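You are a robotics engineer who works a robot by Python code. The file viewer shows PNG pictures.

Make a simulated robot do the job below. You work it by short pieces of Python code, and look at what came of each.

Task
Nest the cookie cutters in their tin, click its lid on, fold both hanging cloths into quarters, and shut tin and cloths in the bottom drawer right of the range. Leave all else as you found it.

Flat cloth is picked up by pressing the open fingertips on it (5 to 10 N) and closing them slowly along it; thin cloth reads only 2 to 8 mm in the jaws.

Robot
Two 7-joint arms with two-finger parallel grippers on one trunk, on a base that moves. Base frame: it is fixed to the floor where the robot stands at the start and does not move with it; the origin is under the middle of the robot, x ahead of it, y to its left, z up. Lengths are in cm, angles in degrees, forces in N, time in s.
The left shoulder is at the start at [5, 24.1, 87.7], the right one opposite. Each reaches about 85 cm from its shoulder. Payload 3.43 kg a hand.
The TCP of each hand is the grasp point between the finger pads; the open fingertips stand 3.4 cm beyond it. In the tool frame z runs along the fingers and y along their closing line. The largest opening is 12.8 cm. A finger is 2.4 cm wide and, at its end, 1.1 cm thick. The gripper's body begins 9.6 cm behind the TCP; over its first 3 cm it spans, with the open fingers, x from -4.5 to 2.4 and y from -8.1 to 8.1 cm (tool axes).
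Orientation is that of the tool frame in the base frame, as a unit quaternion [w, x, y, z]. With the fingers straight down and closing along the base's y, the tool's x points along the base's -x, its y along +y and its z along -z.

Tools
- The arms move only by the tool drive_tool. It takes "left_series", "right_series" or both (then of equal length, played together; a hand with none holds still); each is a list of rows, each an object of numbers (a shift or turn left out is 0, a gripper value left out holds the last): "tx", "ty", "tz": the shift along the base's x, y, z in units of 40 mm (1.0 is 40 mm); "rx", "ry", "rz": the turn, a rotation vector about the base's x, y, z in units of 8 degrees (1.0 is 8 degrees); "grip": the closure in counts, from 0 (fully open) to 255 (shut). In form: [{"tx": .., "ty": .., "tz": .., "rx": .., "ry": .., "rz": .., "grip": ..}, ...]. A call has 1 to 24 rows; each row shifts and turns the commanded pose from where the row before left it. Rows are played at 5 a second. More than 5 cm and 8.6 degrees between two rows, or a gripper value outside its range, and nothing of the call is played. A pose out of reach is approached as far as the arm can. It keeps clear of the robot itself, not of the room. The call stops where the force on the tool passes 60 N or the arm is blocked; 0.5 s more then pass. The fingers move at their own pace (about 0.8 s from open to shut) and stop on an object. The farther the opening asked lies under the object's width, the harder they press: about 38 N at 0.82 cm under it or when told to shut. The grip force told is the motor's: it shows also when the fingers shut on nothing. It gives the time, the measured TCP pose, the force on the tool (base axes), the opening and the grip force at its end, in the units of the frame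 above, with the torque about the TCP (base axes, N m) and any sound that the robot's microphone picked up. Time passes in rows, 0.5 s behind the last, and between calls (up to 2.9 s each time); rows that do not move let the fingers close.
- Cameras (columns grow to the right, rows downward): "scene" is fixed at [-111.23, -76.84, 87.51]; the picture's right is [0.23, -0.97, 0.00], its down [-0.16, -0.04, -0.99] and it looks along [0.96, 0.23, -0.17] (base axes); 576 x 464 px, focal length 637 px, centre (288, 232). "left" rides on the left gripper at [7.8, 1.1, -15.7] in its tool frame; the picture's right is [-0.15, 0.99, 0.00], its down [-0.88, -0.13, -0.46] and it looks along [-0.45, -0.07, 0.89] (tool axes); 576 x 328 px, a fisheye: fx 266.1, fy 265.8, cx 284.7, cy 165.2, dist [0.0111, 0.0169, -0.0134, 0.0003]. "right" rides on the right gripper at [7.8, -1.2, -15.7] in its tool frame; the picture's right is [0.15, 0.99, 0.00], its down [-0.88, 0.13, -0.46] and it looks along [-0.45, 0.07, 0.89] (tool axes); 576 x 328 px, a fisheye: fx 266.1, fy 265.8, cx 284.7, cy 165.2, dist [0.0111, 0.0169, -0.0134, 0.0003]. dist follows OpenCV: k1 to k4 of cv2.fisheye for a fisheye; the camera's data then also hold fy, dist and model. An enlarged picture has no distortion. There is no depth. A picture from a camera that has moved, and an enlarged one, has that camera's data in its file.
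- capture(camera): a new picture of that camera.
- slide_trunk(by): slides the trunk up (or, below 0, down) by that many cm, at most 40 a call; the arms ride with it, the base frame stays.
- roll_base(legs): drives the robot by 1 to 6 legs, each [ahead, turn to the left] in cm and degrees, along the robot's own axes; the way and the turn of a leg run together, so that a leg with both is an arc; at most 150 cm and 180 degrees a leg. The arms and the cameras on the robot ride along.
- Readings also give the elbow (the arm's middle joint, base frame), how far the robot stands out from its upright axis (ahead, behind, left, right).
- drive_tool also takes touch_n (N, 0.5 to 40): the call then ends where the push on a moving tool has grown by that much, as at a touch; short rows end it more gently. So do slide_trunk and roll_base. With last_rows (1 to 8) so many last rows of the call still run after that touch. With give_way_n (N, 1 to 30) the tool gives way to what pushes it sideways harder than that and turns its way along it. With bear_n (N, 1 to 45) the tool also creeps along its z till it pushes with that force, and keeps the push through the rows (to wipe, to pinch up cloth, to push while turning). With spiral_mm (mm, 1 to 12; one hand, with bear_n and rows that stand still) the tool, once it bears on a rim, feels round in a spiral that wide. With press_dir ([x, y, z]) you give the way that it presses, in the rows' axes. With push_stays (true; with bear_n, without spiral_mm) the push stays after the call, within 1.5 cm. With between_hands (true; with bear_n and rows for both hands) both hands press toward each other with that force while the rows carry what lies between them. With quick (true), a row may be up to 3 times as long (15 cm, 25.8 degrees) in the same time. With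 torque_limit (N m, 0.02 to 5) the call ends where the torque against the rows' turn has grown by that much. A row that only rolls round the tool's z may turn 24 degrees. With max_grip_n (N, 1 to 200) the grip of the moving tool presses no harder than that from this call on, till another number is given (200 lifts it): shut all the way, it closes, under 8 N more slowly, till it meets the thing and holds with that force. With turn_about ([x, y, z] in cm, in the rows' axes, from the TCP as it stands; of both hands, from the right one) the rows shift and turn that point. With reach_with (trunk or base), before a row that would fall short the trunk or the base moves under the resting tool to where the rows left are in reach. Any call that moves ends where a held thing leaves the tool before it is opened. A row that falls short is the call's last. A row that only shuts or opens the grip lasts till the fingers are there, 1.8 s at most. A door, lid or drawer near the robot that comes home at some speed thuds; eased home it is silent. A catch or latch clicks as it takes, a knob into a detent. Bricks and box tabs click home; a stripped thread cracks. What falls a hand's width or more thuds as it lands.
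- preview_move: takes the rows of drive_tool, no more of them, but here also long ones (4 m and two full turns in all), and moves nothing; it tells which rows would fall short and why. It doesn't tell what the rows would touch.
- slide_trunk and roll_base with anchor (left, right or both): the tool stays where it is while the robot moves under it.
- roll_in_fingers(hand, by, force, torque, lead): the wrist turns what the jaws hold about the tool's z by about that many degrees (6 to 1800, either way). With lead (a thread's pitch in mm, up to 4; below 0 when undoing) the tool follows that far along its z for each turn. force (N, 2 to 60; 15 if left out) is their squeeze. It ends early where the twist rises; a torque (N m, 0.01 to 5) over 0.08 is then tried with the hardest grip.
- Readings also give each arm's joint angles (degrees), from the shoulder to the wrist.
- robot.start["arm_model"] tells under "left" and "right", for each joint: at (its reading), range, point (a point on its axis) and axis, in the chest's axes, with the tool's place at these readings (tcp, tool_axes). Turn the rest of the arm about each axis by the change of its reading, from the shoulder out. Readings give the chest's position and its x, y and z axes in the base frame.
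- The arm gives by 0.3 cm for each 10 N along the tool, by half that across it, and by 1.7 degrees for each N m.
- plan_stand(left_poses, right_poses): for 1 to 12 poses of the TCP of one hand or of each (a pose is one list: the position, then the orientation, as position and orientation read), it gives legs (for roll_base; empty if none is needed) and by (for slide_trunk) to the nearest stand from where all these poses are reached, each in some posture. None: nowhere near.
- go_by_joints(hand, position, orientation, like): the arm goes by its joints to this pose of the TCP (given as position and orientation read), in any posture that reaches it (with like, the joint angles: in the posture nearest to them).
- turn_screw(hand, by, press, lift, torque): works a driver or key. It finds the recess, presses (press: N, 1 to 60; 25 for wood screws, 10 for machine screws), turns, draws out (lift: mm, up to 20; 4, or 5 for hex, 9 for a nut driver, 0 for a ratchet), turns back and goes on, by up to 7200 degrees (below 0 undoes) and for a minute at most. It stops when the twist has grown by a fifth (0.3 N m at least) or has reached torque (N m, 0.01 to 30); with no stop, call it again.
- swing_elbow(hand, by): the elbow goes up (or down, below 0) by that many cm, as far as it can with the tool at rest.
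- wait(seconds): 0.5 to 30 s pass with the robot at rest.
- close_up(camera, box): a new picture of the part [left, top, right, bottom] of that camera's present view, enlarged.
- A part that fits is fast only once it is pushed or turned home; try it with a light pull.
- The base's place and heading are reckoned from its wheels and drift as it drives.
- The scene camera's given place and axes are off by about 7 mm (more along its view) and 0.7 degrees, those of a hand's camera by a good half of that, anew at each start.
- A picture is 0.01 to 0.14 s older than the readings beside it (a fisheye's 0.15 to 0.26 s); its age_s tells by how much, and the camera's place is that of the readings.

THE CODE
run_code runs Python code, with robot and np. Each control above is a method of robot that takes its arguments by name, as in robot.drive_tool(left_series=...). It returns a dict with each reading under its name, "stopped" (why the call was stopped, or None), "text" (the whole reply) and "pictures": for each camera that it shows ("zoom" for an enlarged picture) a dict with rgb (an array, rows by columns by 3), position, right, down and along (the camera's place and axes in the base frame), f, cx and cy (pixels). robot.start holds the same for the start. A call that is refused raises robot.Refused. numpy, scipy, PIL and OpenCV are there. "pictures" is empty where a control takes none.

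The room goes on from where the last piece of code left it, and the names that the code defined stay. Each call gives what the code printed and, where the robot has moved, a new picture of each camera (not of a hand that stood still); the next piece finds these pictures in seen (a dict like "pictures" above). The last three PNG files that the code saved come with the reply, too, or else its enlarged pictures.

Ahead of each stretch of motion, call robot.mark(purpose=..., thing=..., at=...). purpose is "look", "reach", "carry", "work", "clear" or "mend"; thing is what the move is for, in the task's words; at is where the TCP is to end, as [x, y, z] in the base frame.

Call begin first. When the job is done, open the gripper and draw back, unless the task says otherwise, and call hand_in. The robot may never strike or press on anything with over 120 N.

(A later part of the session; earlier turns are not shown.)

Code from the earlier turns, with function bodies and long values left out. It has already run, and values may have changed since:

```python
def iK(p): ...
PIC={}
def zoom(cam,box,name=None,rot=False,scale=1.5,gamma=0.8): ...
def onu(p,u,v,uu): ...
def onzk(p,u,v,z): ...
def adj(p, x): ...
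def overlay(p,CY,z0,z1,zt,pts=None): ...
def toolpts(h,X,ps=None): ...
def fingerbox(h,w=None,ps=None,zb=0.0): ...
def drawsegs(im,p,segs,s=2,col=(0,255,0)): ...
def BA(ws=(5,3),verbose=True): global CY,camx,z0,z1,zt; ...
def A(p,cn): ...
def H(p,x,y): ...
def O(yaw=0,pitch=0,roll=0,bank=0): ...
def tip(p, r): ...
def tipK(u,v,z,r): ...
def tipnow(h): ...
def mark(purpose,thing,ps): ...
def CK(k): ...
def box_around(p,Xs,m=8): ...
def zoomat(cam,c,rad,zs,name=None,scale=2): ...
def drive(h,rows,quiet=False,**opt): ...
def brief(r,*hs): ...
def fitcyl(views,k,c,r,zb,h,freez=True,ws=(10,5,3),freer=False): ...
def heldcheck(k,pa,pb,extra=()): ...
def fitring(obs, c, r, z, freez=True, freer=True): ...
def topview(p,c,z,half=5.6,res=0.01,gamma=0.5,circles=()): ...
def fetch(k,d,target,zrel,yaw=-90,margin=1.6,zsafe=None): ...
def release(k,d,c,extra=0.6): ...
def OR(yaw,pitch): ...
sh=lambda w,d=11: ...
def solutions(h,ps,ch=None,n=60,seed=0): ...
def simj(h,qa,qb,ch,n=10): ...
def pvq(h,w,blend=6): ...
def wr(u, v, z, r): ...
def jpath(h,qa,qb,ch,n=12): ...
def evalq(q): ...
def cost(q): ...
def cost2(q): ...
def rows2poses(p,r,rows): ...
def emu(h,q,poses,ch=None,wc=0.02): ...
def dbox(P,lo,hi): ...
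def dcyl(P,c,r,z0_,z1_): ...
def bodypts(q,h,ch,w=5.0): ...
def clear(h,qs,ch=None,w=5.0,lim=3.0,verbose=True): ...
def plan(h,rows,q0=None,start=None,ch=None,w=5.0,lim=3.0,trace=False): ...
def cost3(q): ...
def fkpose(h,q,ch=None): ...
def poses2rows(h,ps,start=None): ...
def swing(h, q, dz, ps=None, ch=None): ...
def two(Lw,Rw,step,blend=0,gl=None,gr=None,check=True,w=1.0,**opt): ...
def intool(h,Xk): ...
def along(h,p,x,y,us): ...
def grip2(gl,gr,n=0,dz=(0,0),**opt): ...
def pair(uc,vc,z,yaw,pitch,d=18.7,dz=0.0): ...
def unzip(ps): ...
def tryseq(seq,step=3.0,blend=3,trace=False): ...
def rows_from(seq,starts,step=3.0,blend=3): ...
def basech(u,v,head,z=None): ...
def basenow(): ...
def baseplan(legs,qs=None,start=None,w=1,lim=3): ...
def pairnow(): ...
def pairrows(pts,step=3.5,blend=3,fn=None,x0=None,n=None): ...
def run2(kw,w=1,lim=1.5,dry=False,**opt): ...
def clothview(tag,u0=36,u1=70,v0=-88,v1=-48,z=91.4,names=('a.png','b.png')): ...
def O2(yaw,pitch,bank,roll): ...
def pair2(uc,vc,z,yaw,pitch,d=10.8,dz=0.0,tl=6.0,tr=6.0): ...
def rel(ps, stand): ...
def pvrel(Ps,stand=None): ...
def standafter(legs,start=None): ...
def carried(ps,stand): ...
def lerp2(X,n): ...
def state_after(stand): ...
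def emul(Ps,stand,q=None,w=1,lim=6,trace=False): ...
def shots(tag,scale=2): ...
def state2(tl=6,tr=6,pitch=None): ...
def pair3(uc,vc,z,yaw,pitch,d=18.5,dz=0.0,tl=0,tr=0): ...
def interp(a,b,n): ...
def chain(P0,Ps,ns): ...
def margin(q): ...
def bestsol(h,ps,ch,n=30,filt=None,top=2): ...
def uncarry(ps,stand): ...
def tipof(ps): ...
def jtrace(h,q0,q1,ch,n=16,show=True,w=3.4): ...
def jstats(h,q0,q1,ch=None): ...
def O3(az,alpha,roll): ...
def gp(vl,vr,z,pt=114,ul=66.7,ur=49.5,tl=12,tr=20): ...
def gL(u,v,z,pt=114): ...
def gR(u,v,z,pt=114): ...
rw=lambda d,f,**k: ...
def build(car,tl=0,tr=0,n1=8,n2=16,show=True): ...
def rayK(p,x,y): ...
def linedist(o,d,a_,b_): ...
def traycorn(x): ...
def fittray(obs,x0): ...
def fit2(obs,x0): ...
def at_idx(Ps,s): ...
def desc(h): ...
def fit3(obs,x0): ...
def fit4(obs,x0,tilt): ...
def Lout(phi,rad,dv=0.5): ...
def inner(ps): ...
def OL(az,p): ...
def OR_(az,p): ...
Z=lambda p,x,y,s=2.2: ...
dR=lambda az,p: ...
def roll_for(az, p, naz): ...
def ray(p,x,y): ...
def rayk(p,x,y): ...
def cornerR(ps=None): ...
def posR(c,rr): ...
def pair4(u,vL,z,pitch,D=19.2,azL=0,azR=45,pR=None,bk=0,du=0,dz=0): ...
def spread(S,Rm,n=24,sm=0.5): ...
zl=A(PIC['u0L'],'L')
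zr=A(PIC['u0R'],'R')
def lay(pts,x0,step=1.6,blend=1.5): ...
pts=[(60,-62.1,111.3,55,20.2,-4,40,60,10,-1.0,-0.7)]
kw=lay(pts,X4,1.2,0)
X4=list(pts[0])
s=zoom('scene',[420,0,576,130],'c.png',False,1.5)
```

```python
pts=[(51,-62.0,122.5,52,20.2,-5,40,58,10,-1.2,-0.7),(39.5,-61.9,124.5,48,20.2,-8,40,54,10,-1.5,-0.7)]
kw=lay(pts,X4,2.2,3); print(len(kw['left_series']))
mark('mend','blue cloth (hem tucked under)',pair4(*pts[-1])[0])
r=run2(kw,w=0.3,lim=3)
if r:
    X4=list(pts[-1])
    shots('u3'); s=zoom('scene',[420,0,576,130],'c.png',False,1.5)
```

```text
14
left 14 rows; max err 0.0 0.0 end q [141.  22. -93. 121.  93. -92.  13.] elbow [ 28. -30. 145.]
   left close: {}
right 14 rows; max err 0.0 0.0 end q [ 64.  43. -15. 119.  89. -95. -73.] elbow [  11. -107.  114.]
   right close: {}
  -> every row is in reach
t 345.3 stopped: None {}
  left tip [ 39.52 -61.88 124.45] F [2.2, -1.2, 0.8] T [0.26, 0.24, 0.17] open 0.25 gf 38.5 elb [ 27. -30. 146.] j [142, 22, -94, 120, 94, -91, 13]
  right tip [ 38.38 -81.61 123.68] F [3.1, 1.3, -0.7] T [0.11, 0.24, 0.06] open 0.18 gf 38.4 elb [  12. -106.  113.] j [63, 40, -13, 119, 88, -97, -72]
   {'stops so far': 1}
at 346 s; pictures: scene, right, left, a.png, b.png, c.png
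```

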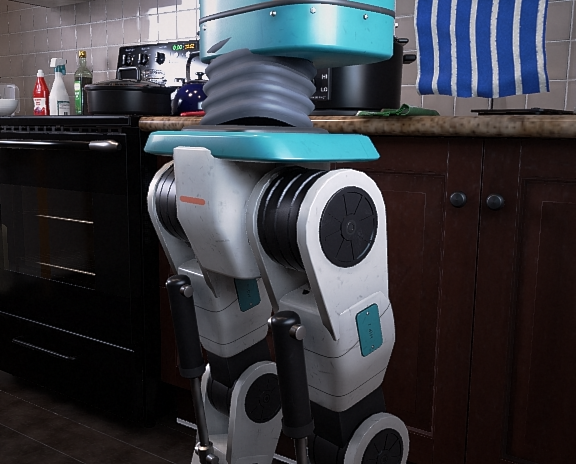

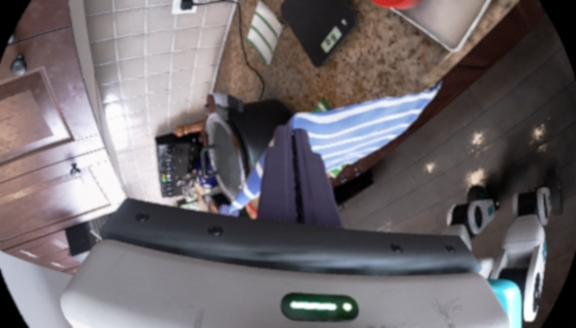

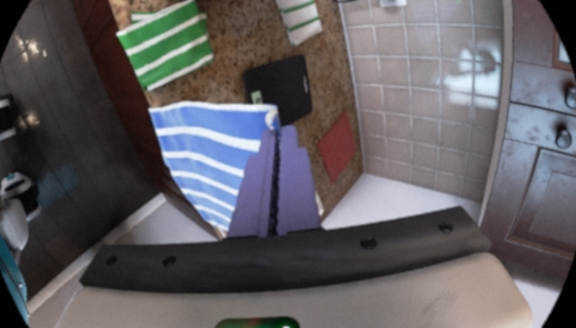

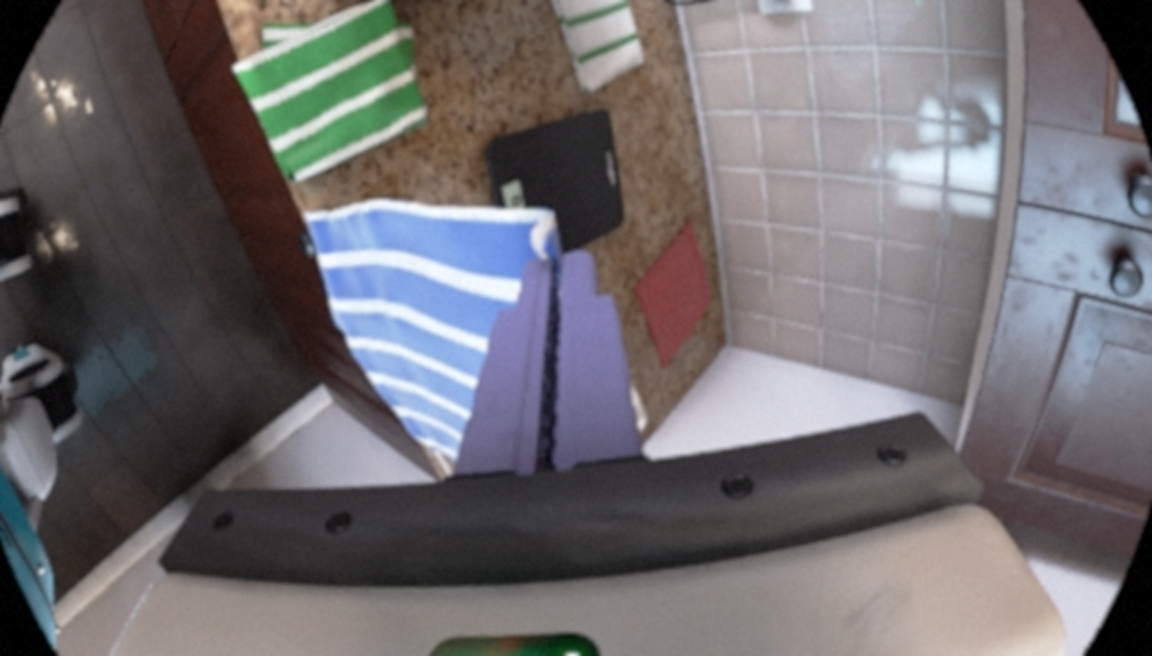

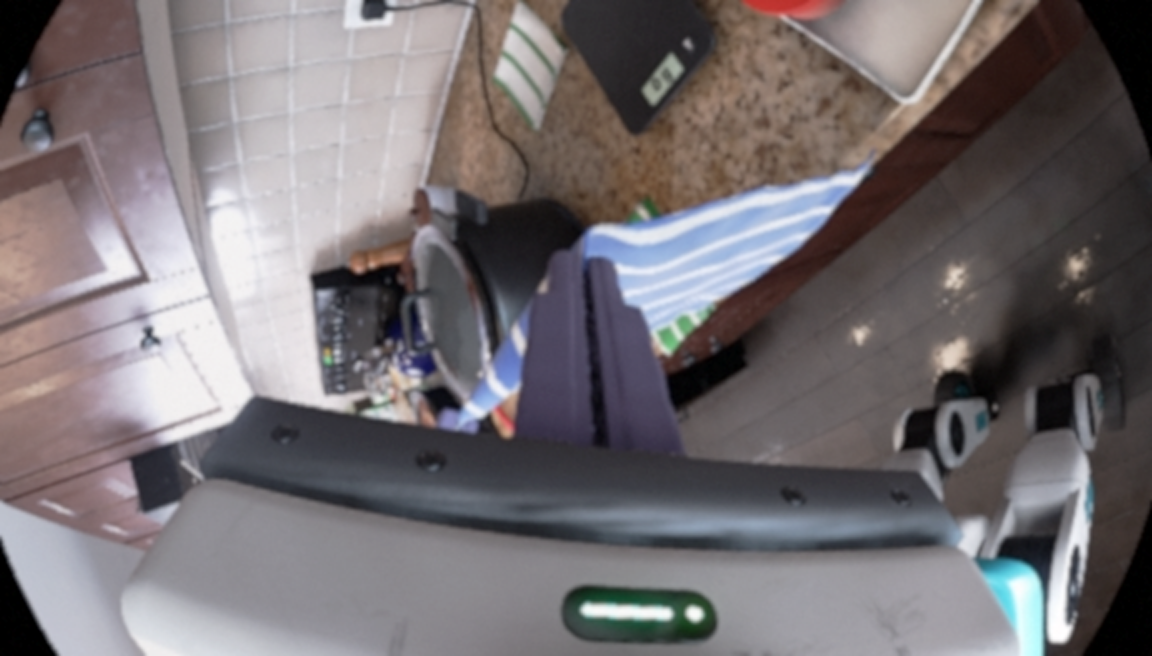

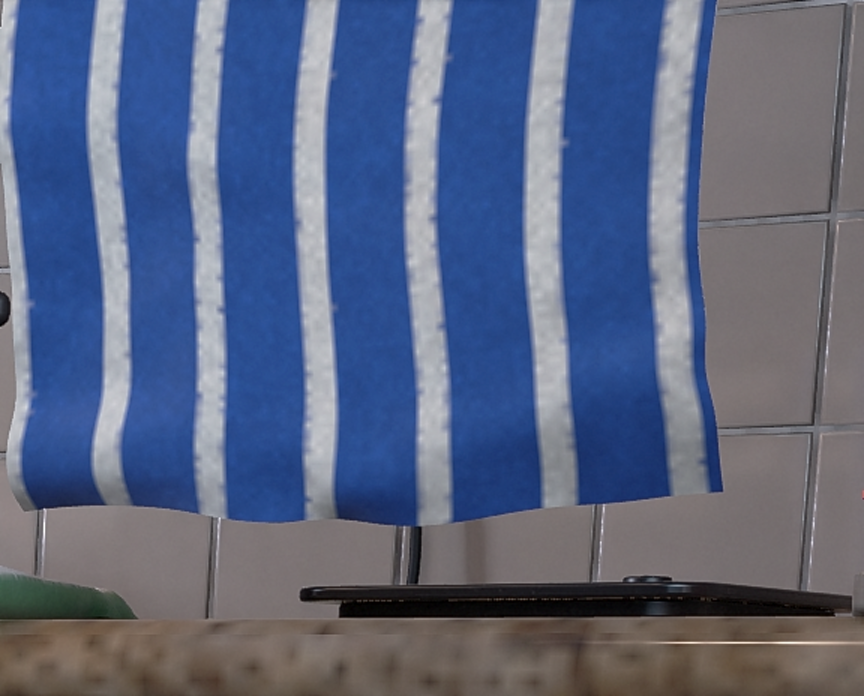

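```python
pts=[(36.3,-61.9,122.5,46,20.2,-9,40,52,10,-1.5,-0.8),(36.3,-61.9,117.8),(44,-62.0,117.4,49,20.2,-7,40,55,10,-1.3,-0.8),(52,-62.1,115,53,20.2,-5,40,58,10,-1.1,-0.7),(58.5,-62.1,111.2,55,20.2,-4,40,60,10,-1.0,-0.7)]
kw=lay(pts,X4,1.7,1.5); print(len(kw['left_series']))
mark('work','blue cloth',pair4(*pts[-1])[0])
r=run2(kw,w=0.3,lim=3)
if r:
    X4=list(pts[-1])
    shots('u4'); clothview('u4',36,70,-92,-52,names=('a.png','b.png')); s=zoom('scene',[420,0,576,130],'c.png',False,1.5)
```

```text
21
left 21 rows; max err 0.0 0.0 end q [ 120.   21. -116.  108.   56.  -76.   15.] elbow [ 35. -32. 136.]
   left close: {}
right 21 rows; max err 0.0 0.0 end q [  55.   28.  -27.   86.   74.  -70. -104.] elbow [  15. -101.  108.]
   right close: {}
  -> every row is in reach
t 351.3 stopped: None {}
  left tip [ 58.44 -62.15 111.24] F [0.9, -1.0, 1.3] T [0.17, 0.27, 0.3] open 0.25 gf 37.7 elb [ 34. -33. 138.] j [123, 20, -119, 109, 58, -73, 17]
  right tip [ 57.95 -81.77 110.32] F [3.3, 1.2, -0.1] T [-0.08, 0.42, 0.19] open 0.18 gf 38.5 elb [  15. -100.  107.] j [54, 25, -24, 86, 71, -73, -105]
   {'stops so far': 1}
at 351 s; pictures: scene, right, left, a.png, b.png, c.png
```

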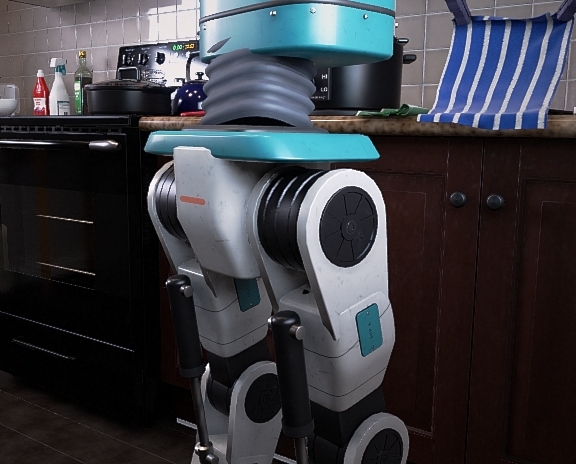

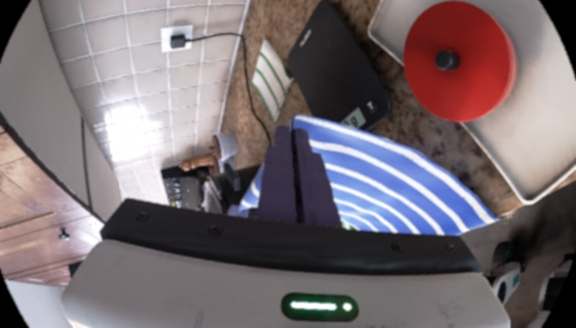

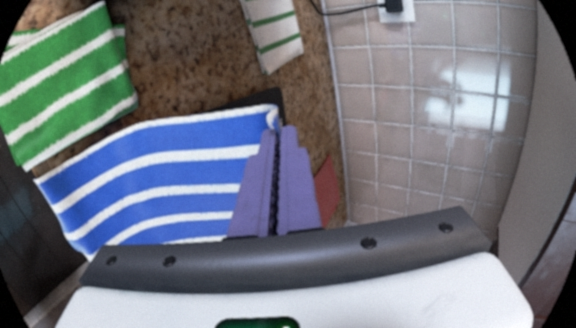

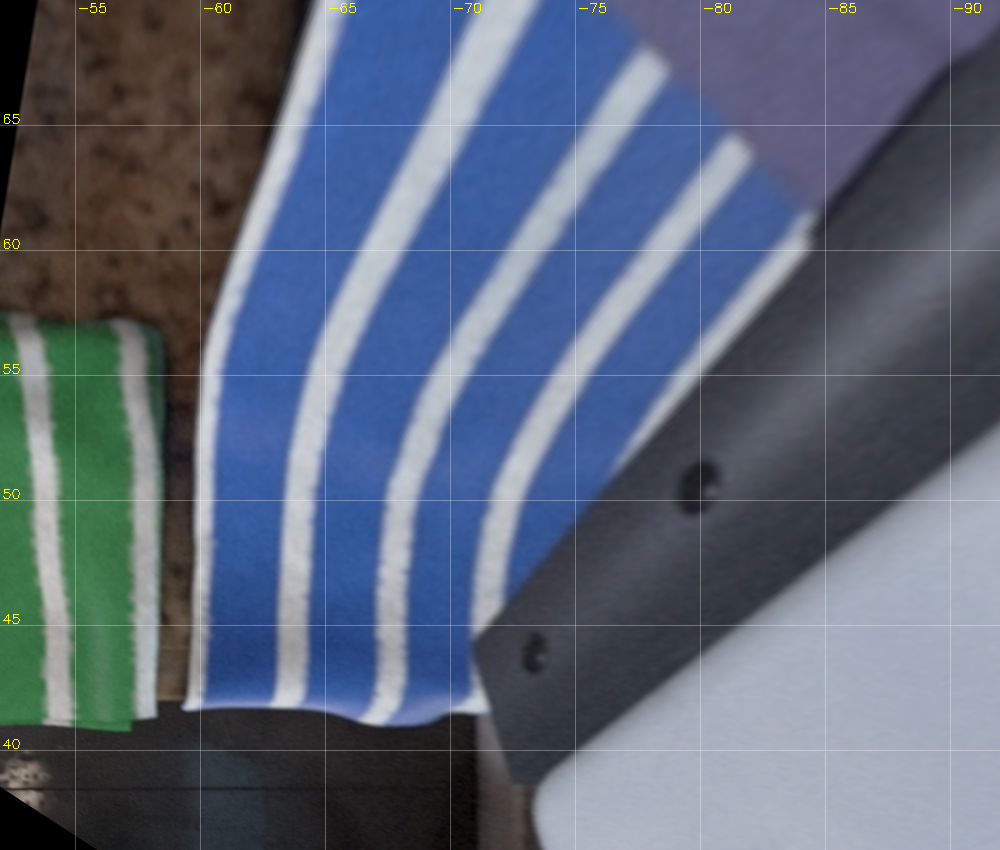

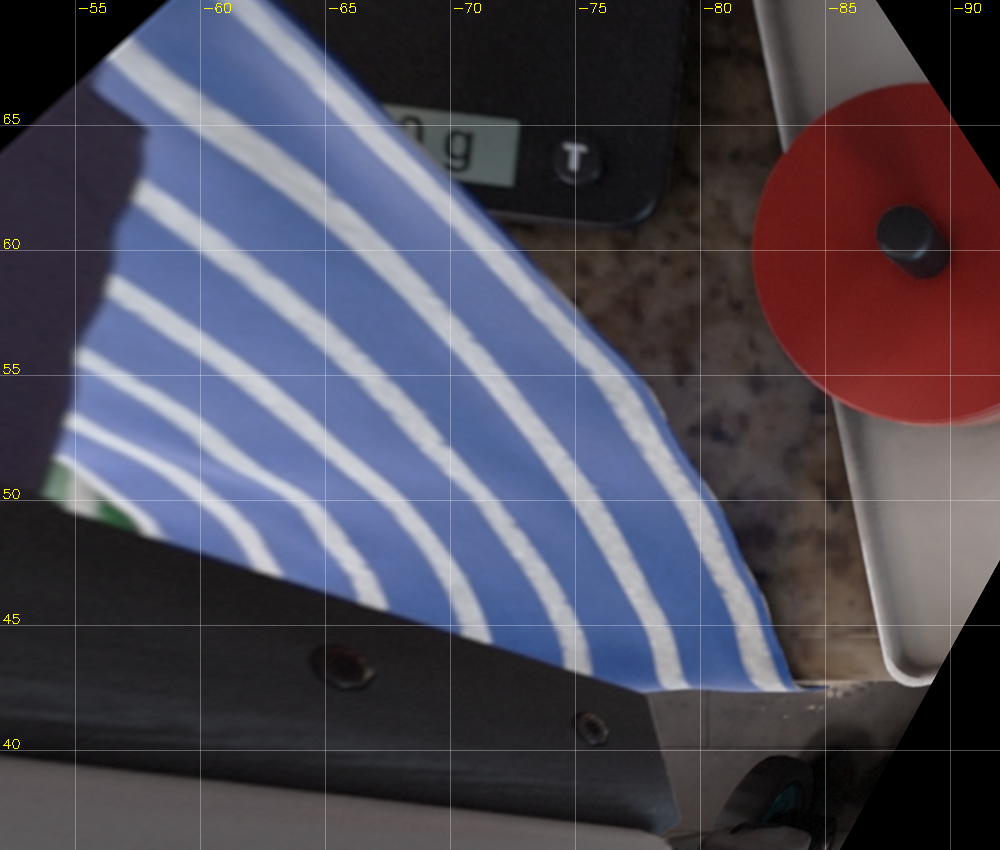

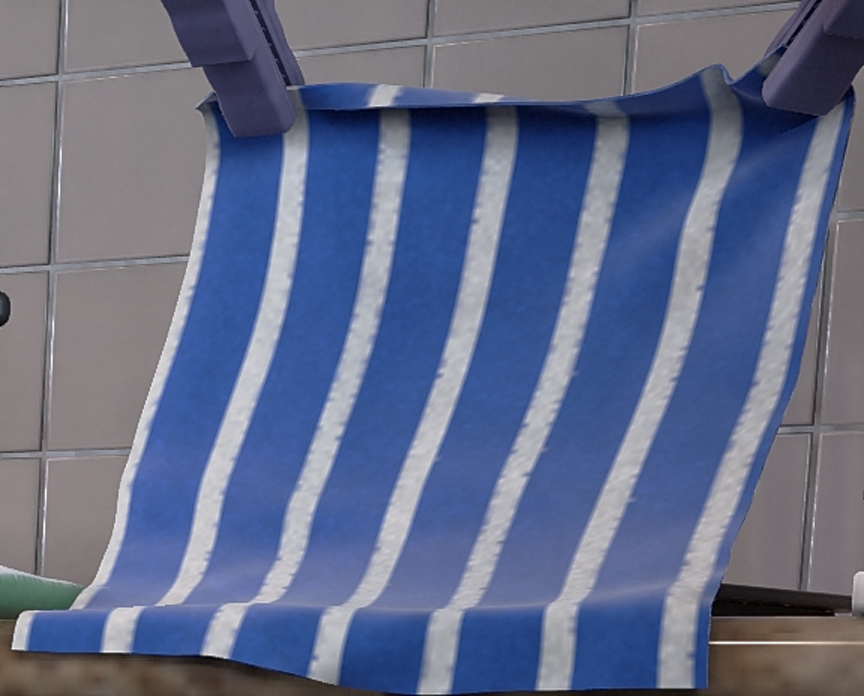

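```python
pts=[(64.8,-62.2,108.3,55,20.2,-4,40,60,10,-0.5,-0.3)]
kw=lay(pts,X4,1.2,0); print(len(kw['left_series']))
mark('work','blue cloth',pair4(*pts[-1])[0])
r=run2(kw,w=0.3,lim=3)
if r:
    X4=list(pts[-1])
    shots('u5'); clothview('u5',36,70,-92,-52,names=('a.png','b.png')); s=zoom('scene',[410,5,576,140],'c.png',False,1.5)
```

```text
8
left 8 rows; max err 0.0 0.0 end q [ 114.   20. -119.   96.   52.  -68.   10.] elbow [ 36. -33. 134.]
   left close: {}
right 8 rows; max err 0.0 0.0 end q [  61.   18.  -27.   65.   71.  -67. -117.] elbow [ 19. -97. 109.]
   right close: {}
  -> every row is in reach
t 353.6 stopped: None {}
  left tip [ 64.86 -62.15 108.24] F [2.4, -0.9, 0.5] T [0.09, 0.3, 0.09] open 0.25 gf 38.5 elb [ 36. -33. 135.] j [116, 19, -122, 96, 54, -66, 13]
  right tip [ 64.65 -81.88 107.85] F [2.3, 0.6, 0.7] T [-0.07, 0.27, 0.03] open 0.18 gf 38.1 elb [ 19. -97. 109.] j [60, 18, -26, 65, 70, -67, -116]
   {'stops so far': 1}
at 354 s; pictures: scene, right, left, a.png, b.png, c.png
```

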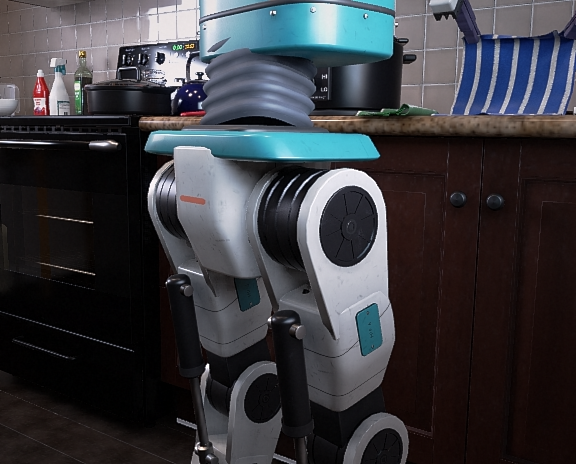

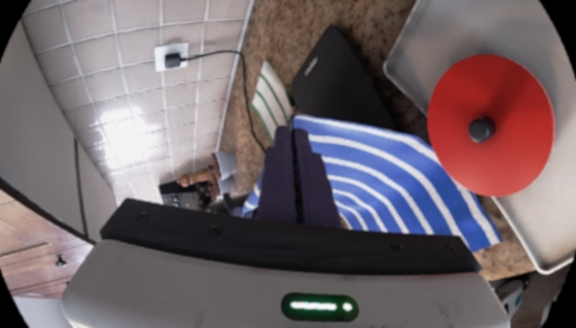

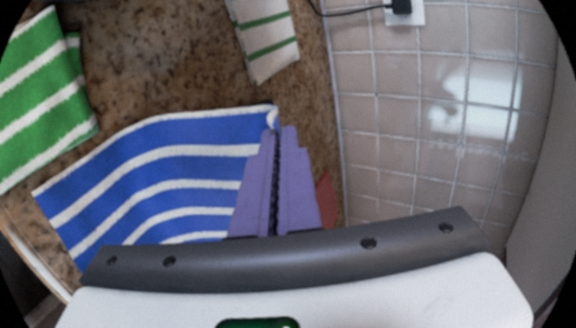

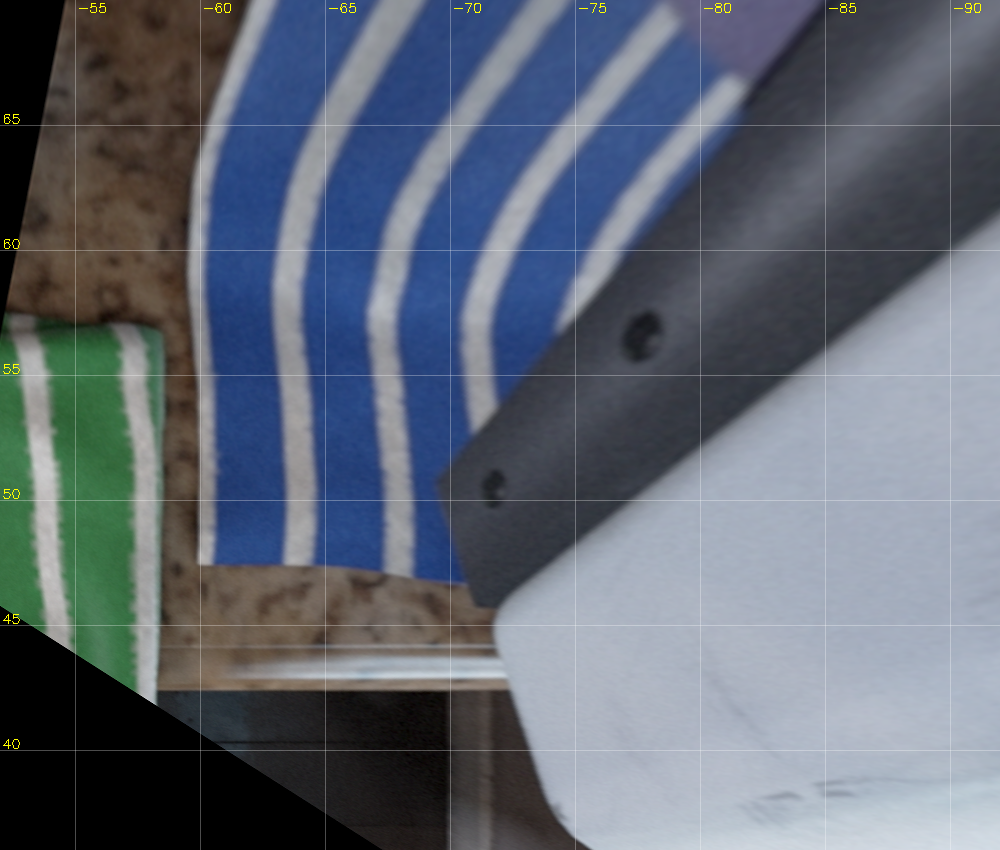

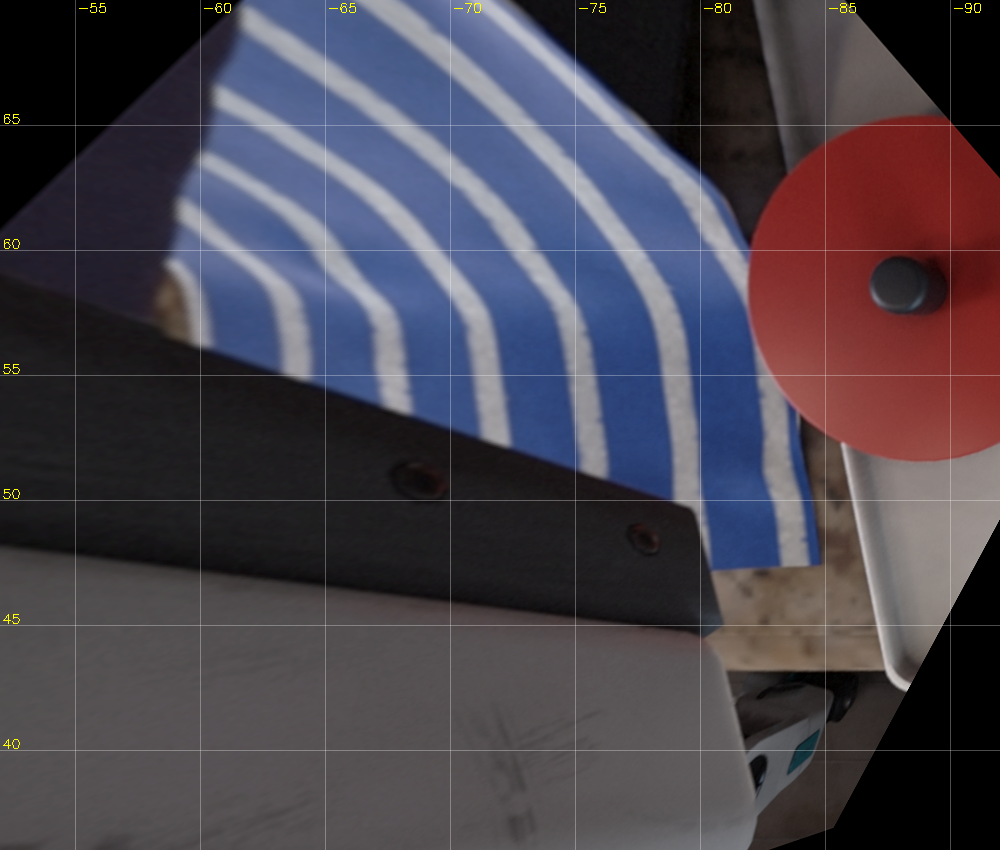

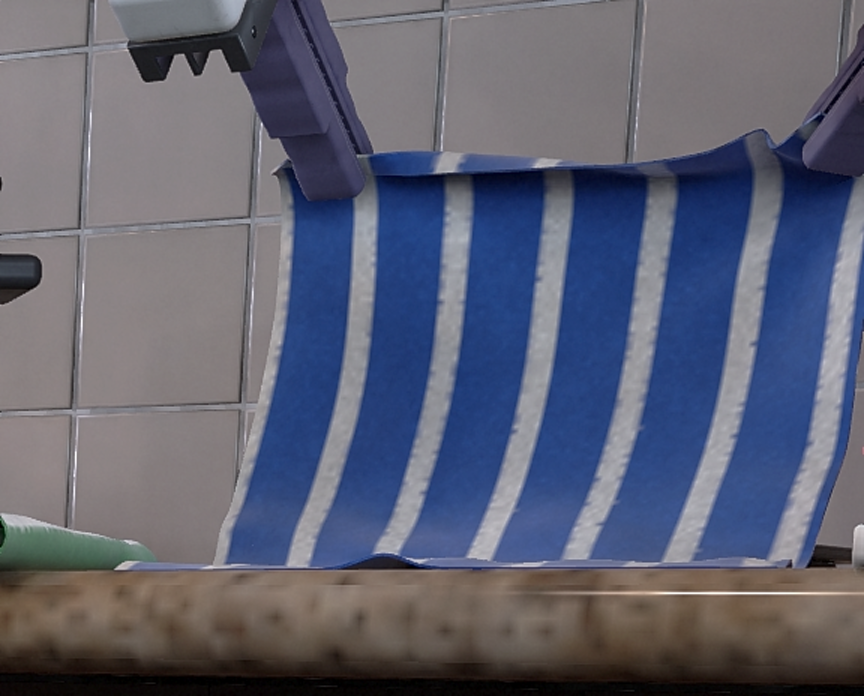

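```python
pts=[(61.8,-62.5,106.3,55,20.8,-4,40,60,10,-0.3,-0.2),(55.8,-62.8,103.2,55,21.2,-4,40,60,10,-0.2,0),(51.5,-62.9,98.2,55,21.3),(50.0,-62.9,95.0)]
kw=lay(pts,X4,1.6,1.5); print(len(kw['left_series']))
mark('work','blue cloth',pair4(49.3,-62.9,93.3,55)[0])
r=run2(kw,w=0.3,lim=2)
if r:
    X4=[50.0,-62.9,95.0,55,21.3,-4,40,60,10,-0.2,0]
    shots('u6'); clothview('u6',36,70,-92,-52,names=('a.png','b.png')); s=zoom('scene',[410,20,576,140],'c.png',False,1.5)
```

```text
15
left 15 rows; max err 0.0 0.0 end q [ 100.   12. -123.  117.   36.  -89.   40.] elbow [ 38. -38. 127.]
   left close: {}
right 15 rows; max err 0.0 0.0 end q [  26.   34.  -20.   98.   74.  -59. -116.] elbow [   4. -101.  100.]
   right close: {}
  -> every row is in reach
t 357.1 stopped: None {}
  left tip [ 49.91 -63.01  94.99] F [1.5, -4.2, 0.0] T [0.2, 0.32, 0.02] open 0.25 gf 37.8 elb [ 38. -39. 129.] j [104, 9, -127, 116, 39, -86, 43]
  right tip [ 50.11 -83.47  94.92] F [3.6, 3.1, 0.3] T [0.2, 0.33, 0.33] open 0.18 gf 37.7 elb [   4. -101.   99.] j [25, 32, -18, 98, 73, -60, -117]
   {'stops so far': 1}
at 357 s; pictures: scene, right, left, a.png, b.png, c.png
```

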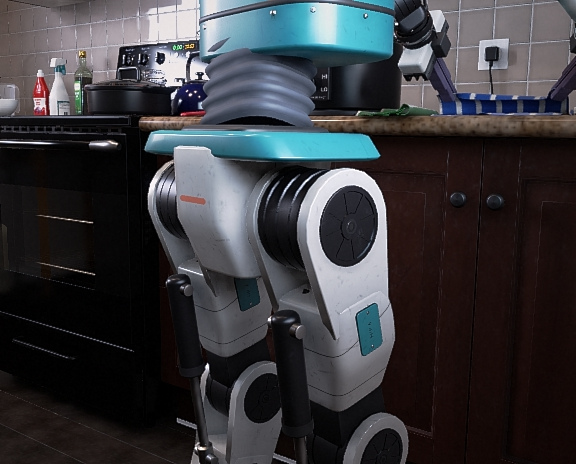

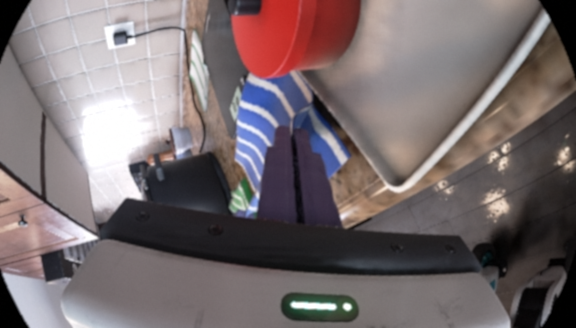

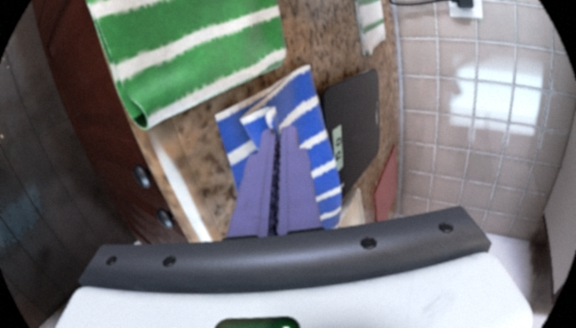

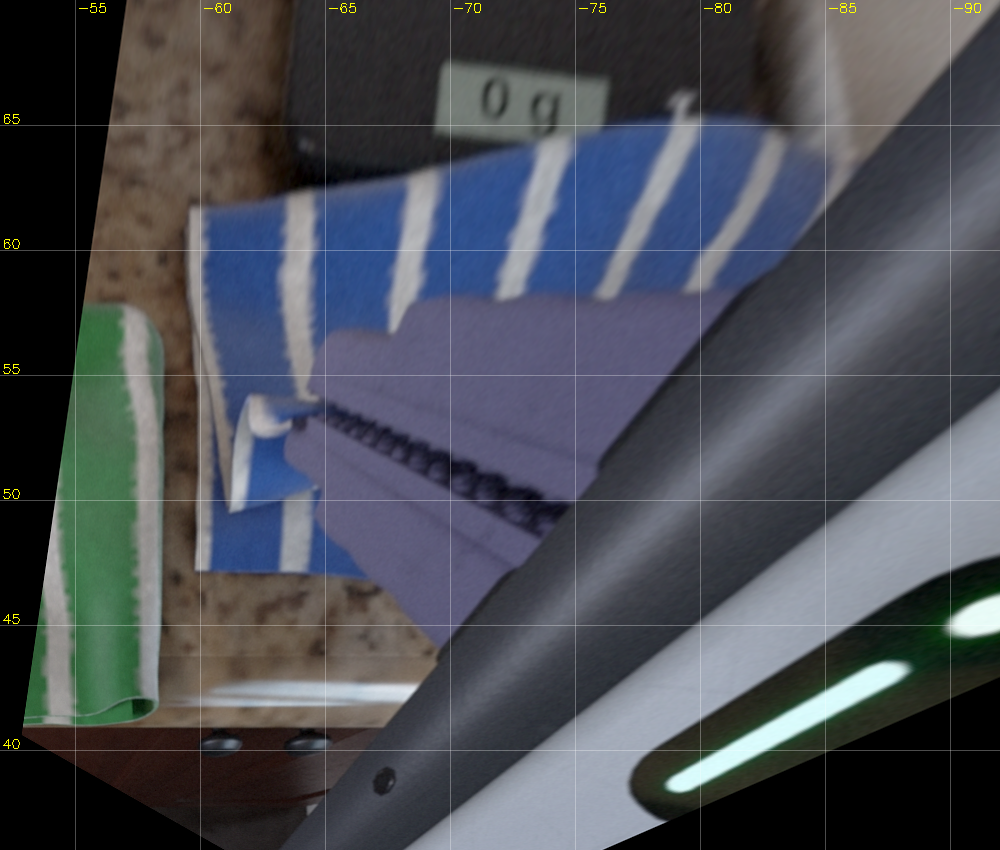

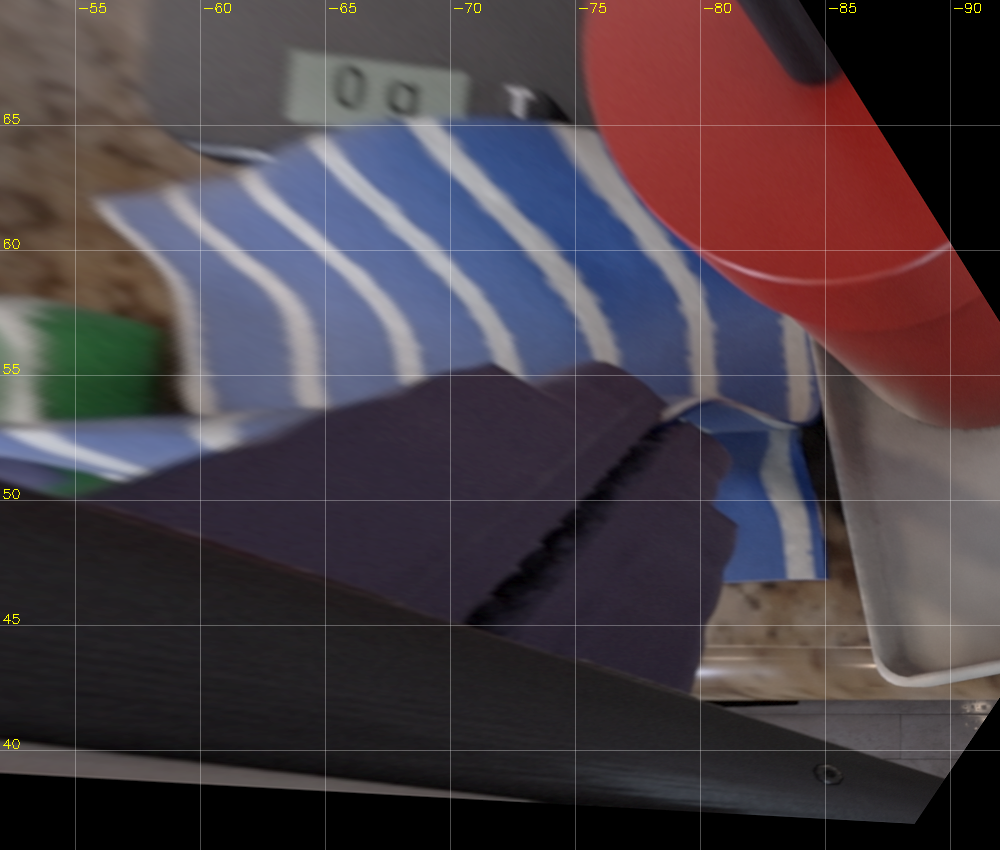

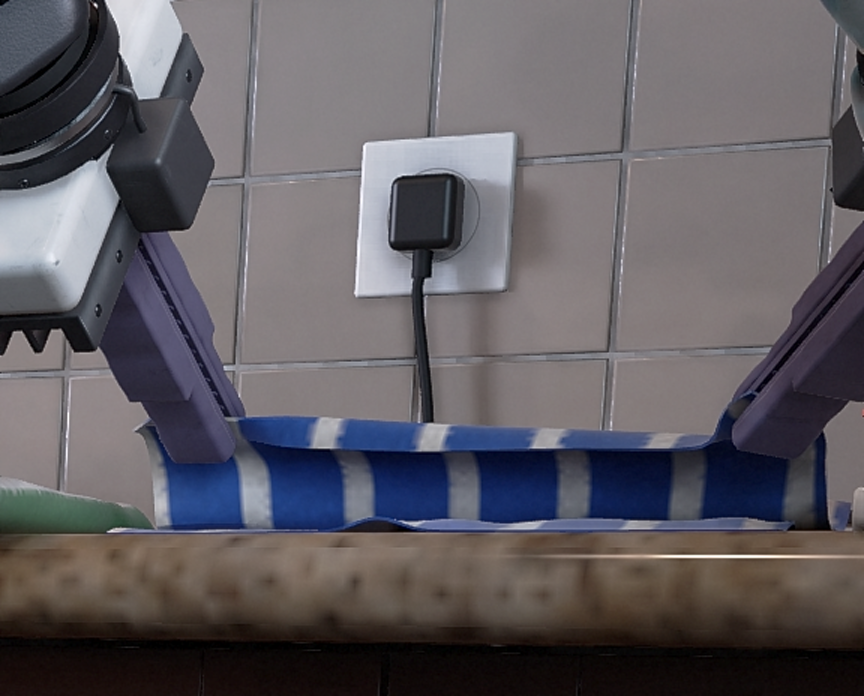

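```python
pts=[(53.5,-62.9,101.3,55,21.3,-4,40,60,10,-0.2,0),(59.5,-62.7,106,55,21.1),(65.0,-62.6,106.2),(65.3,-62.6,104.3)]
kw=lay(pts,X4,1.9,1.5); print(len(kw['left_series']))
mark('mend','blue cloth (crease off the middle)',pair4(*pts[-1],55)[0])
r=run2(kw,w=0.3,lim=2)
if r:
    X4=[65.3,-62.6,104.3,55,21.1,-4,40,60,10,-0.2,0]
    shots('u7'); s=zoom('scene',[410,20,576,140],'c.png',False,1.5)
```

```text
14
left 14 rows; max err 0.0 0.0 end q [ 108.   20. -118.   94.   47.  -68.   13.] elbow [ 37. -34. 131.]
   left close: {}
right 14 rows; max err 0.0 0.0 end q [  59.   17.  -26.   59.   73.  -65. -124.] elbow [ 19. -96. 109.]
   right close: {}
  -> every row is in reach
t 360.3 stopped: None {}
  left tip [ 65.32 -62.63 104.33] F [0.5, -4.3, 1.1] T [0.07, 0.29, 0.13] open 0.25 gf 38.3 elb [ 37. -35. 132.] j [112, 18, -123, 94, 49, -65, 15]
  right tip [ 65.5  -83.22 104.12] F [3.0, 3.5, 0.4] T [0.1, 0.12, 0.24] open 0.18 gf 37.9 elb [ 19. -96. 109.] j [59, 16, -25, 58, 72, -65, -124]
   {'stops so far': 1}
at 360 s; pictures: scene, right, left, a.png, b.png, c.png
```

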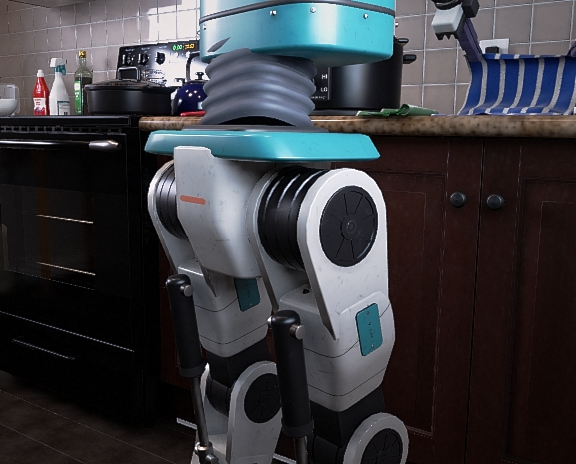

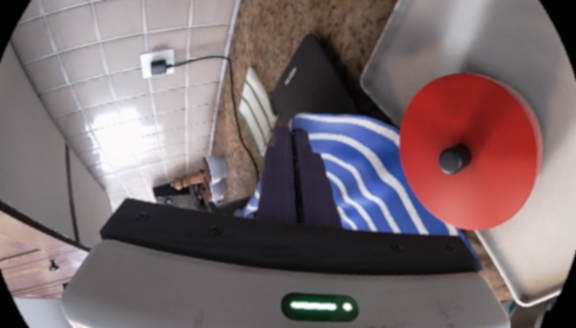

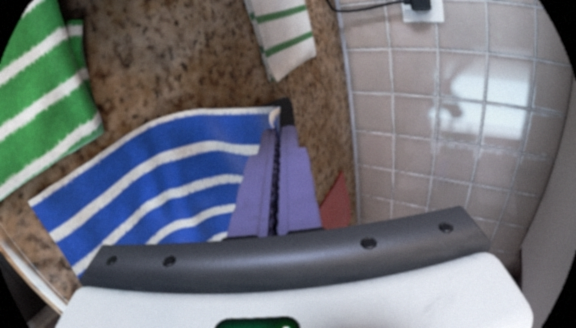

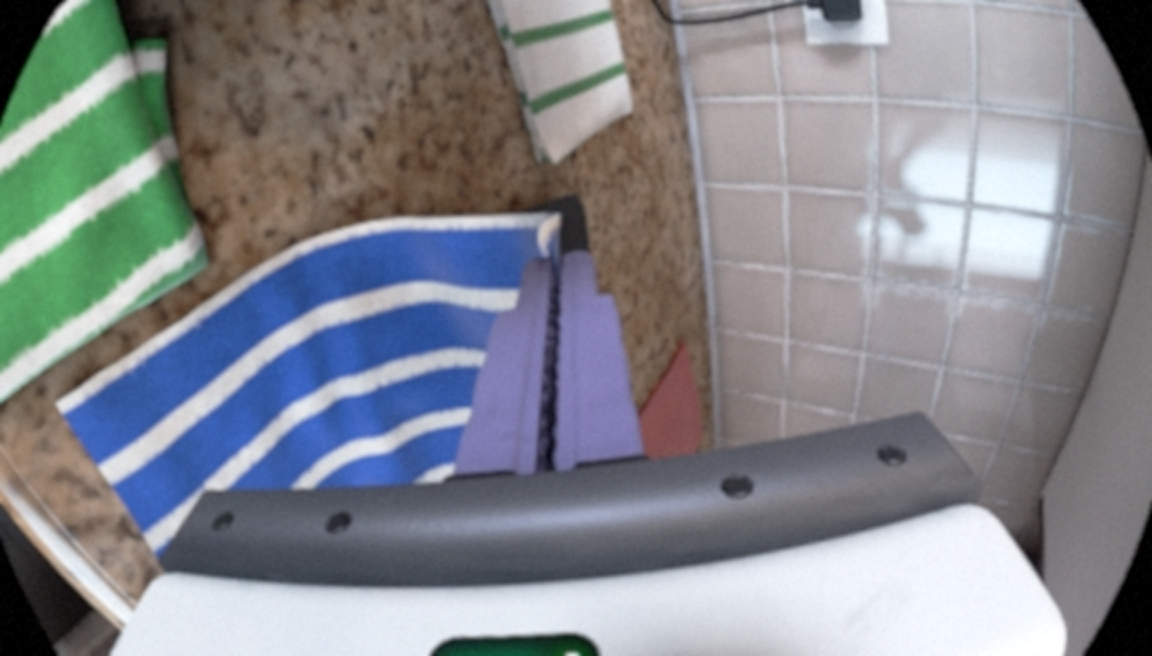

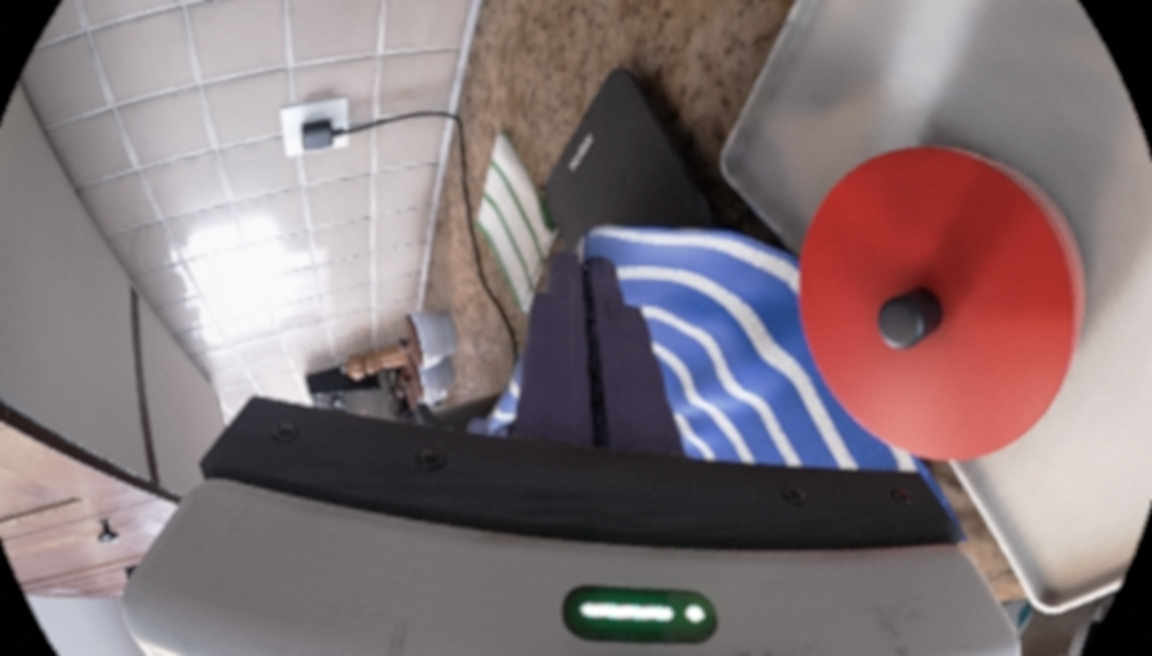

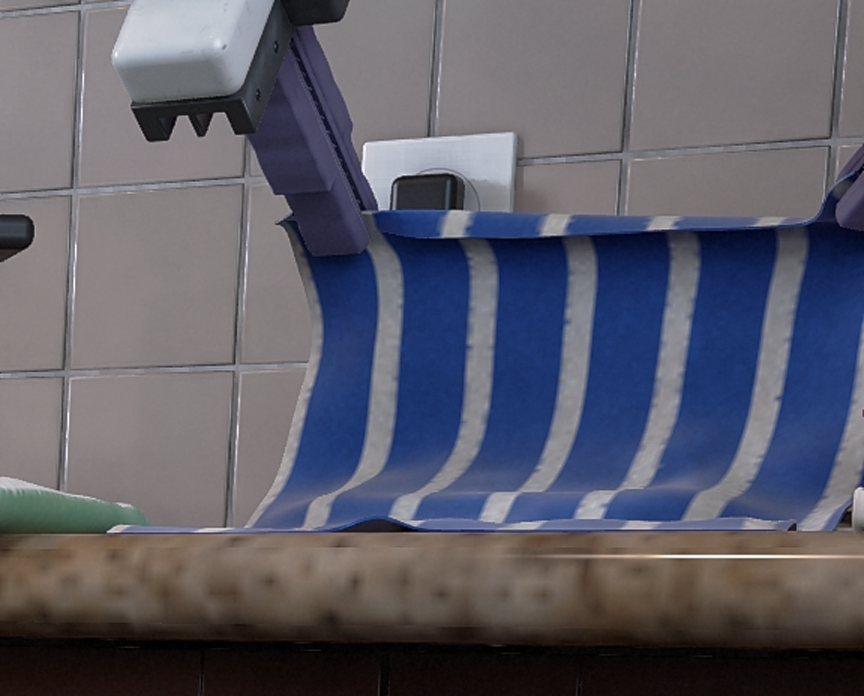

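```python
pts=[(62,-62.6,103.3,55,21.1,-4,40,60,10,-0.2,0),(56.3,-62.7,100.6,55,21.2),(51.8,-62.8,96.8,55,21.3),(49.3,-62.8,93.7,57,21.3,-4,40,60,10,-0.3,0.2)]
kw=lay(pts,X4,1.7,1.5); print(len(kw['left_series']))
mark('work','blue cloth',pair4(*pts[-1])[0])
r=run2(kw,w=0.3,lim=2)
if r:
    X4=list(pts[-1])
    shots('u8'); clothview('u8',36,70,-92,-52,names=('a.png','b.png')); s=zoom('scene',[410,20,576,140],'c.png',False,1.5)
```

```text
14
left 14 rows; max err 0.0 0.0 end q [  97.   10. -125.  117.   32.  -92.   42.] elbow [ 38. -39. 125.]
   left close: {('fingers', 'counter'): (1.5, 13)}
right 14 rows; max err 0.0 0.0 end q [  23.   34.  -19.   99.   74.  -58. -117.] elbow [   3. -101.   99.]
   right close: {('fingers', 'counter'): (1.3, 13), ('fingers', 'tin'): (1.8, 8)}
  -> every row is in reach
t 363.6 stopped: None {}
  left tip [ 49.31 -62.83  93.7 ] F [1.3, -4.6, 0.0] T [0.17, 0.16, 0.09] open 0.25 gf 38.0 elb [ 38. -40. 127.] j [101, 8, -128, 117, 35, -89, 46]
  right tip [ 49.33 -83.43  93.74] F [3.1, 3.9, -0.5] T [0.19, 0.14, 0.4] open 0.18 gf 37.8 elb [   3. -101.   99.] j [23, 34, -18, 99, 74, -58, -118]
   {'stops so far': 1}
at 364 s; pictures: scene, right, left, a.png, b.png, c.png
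```

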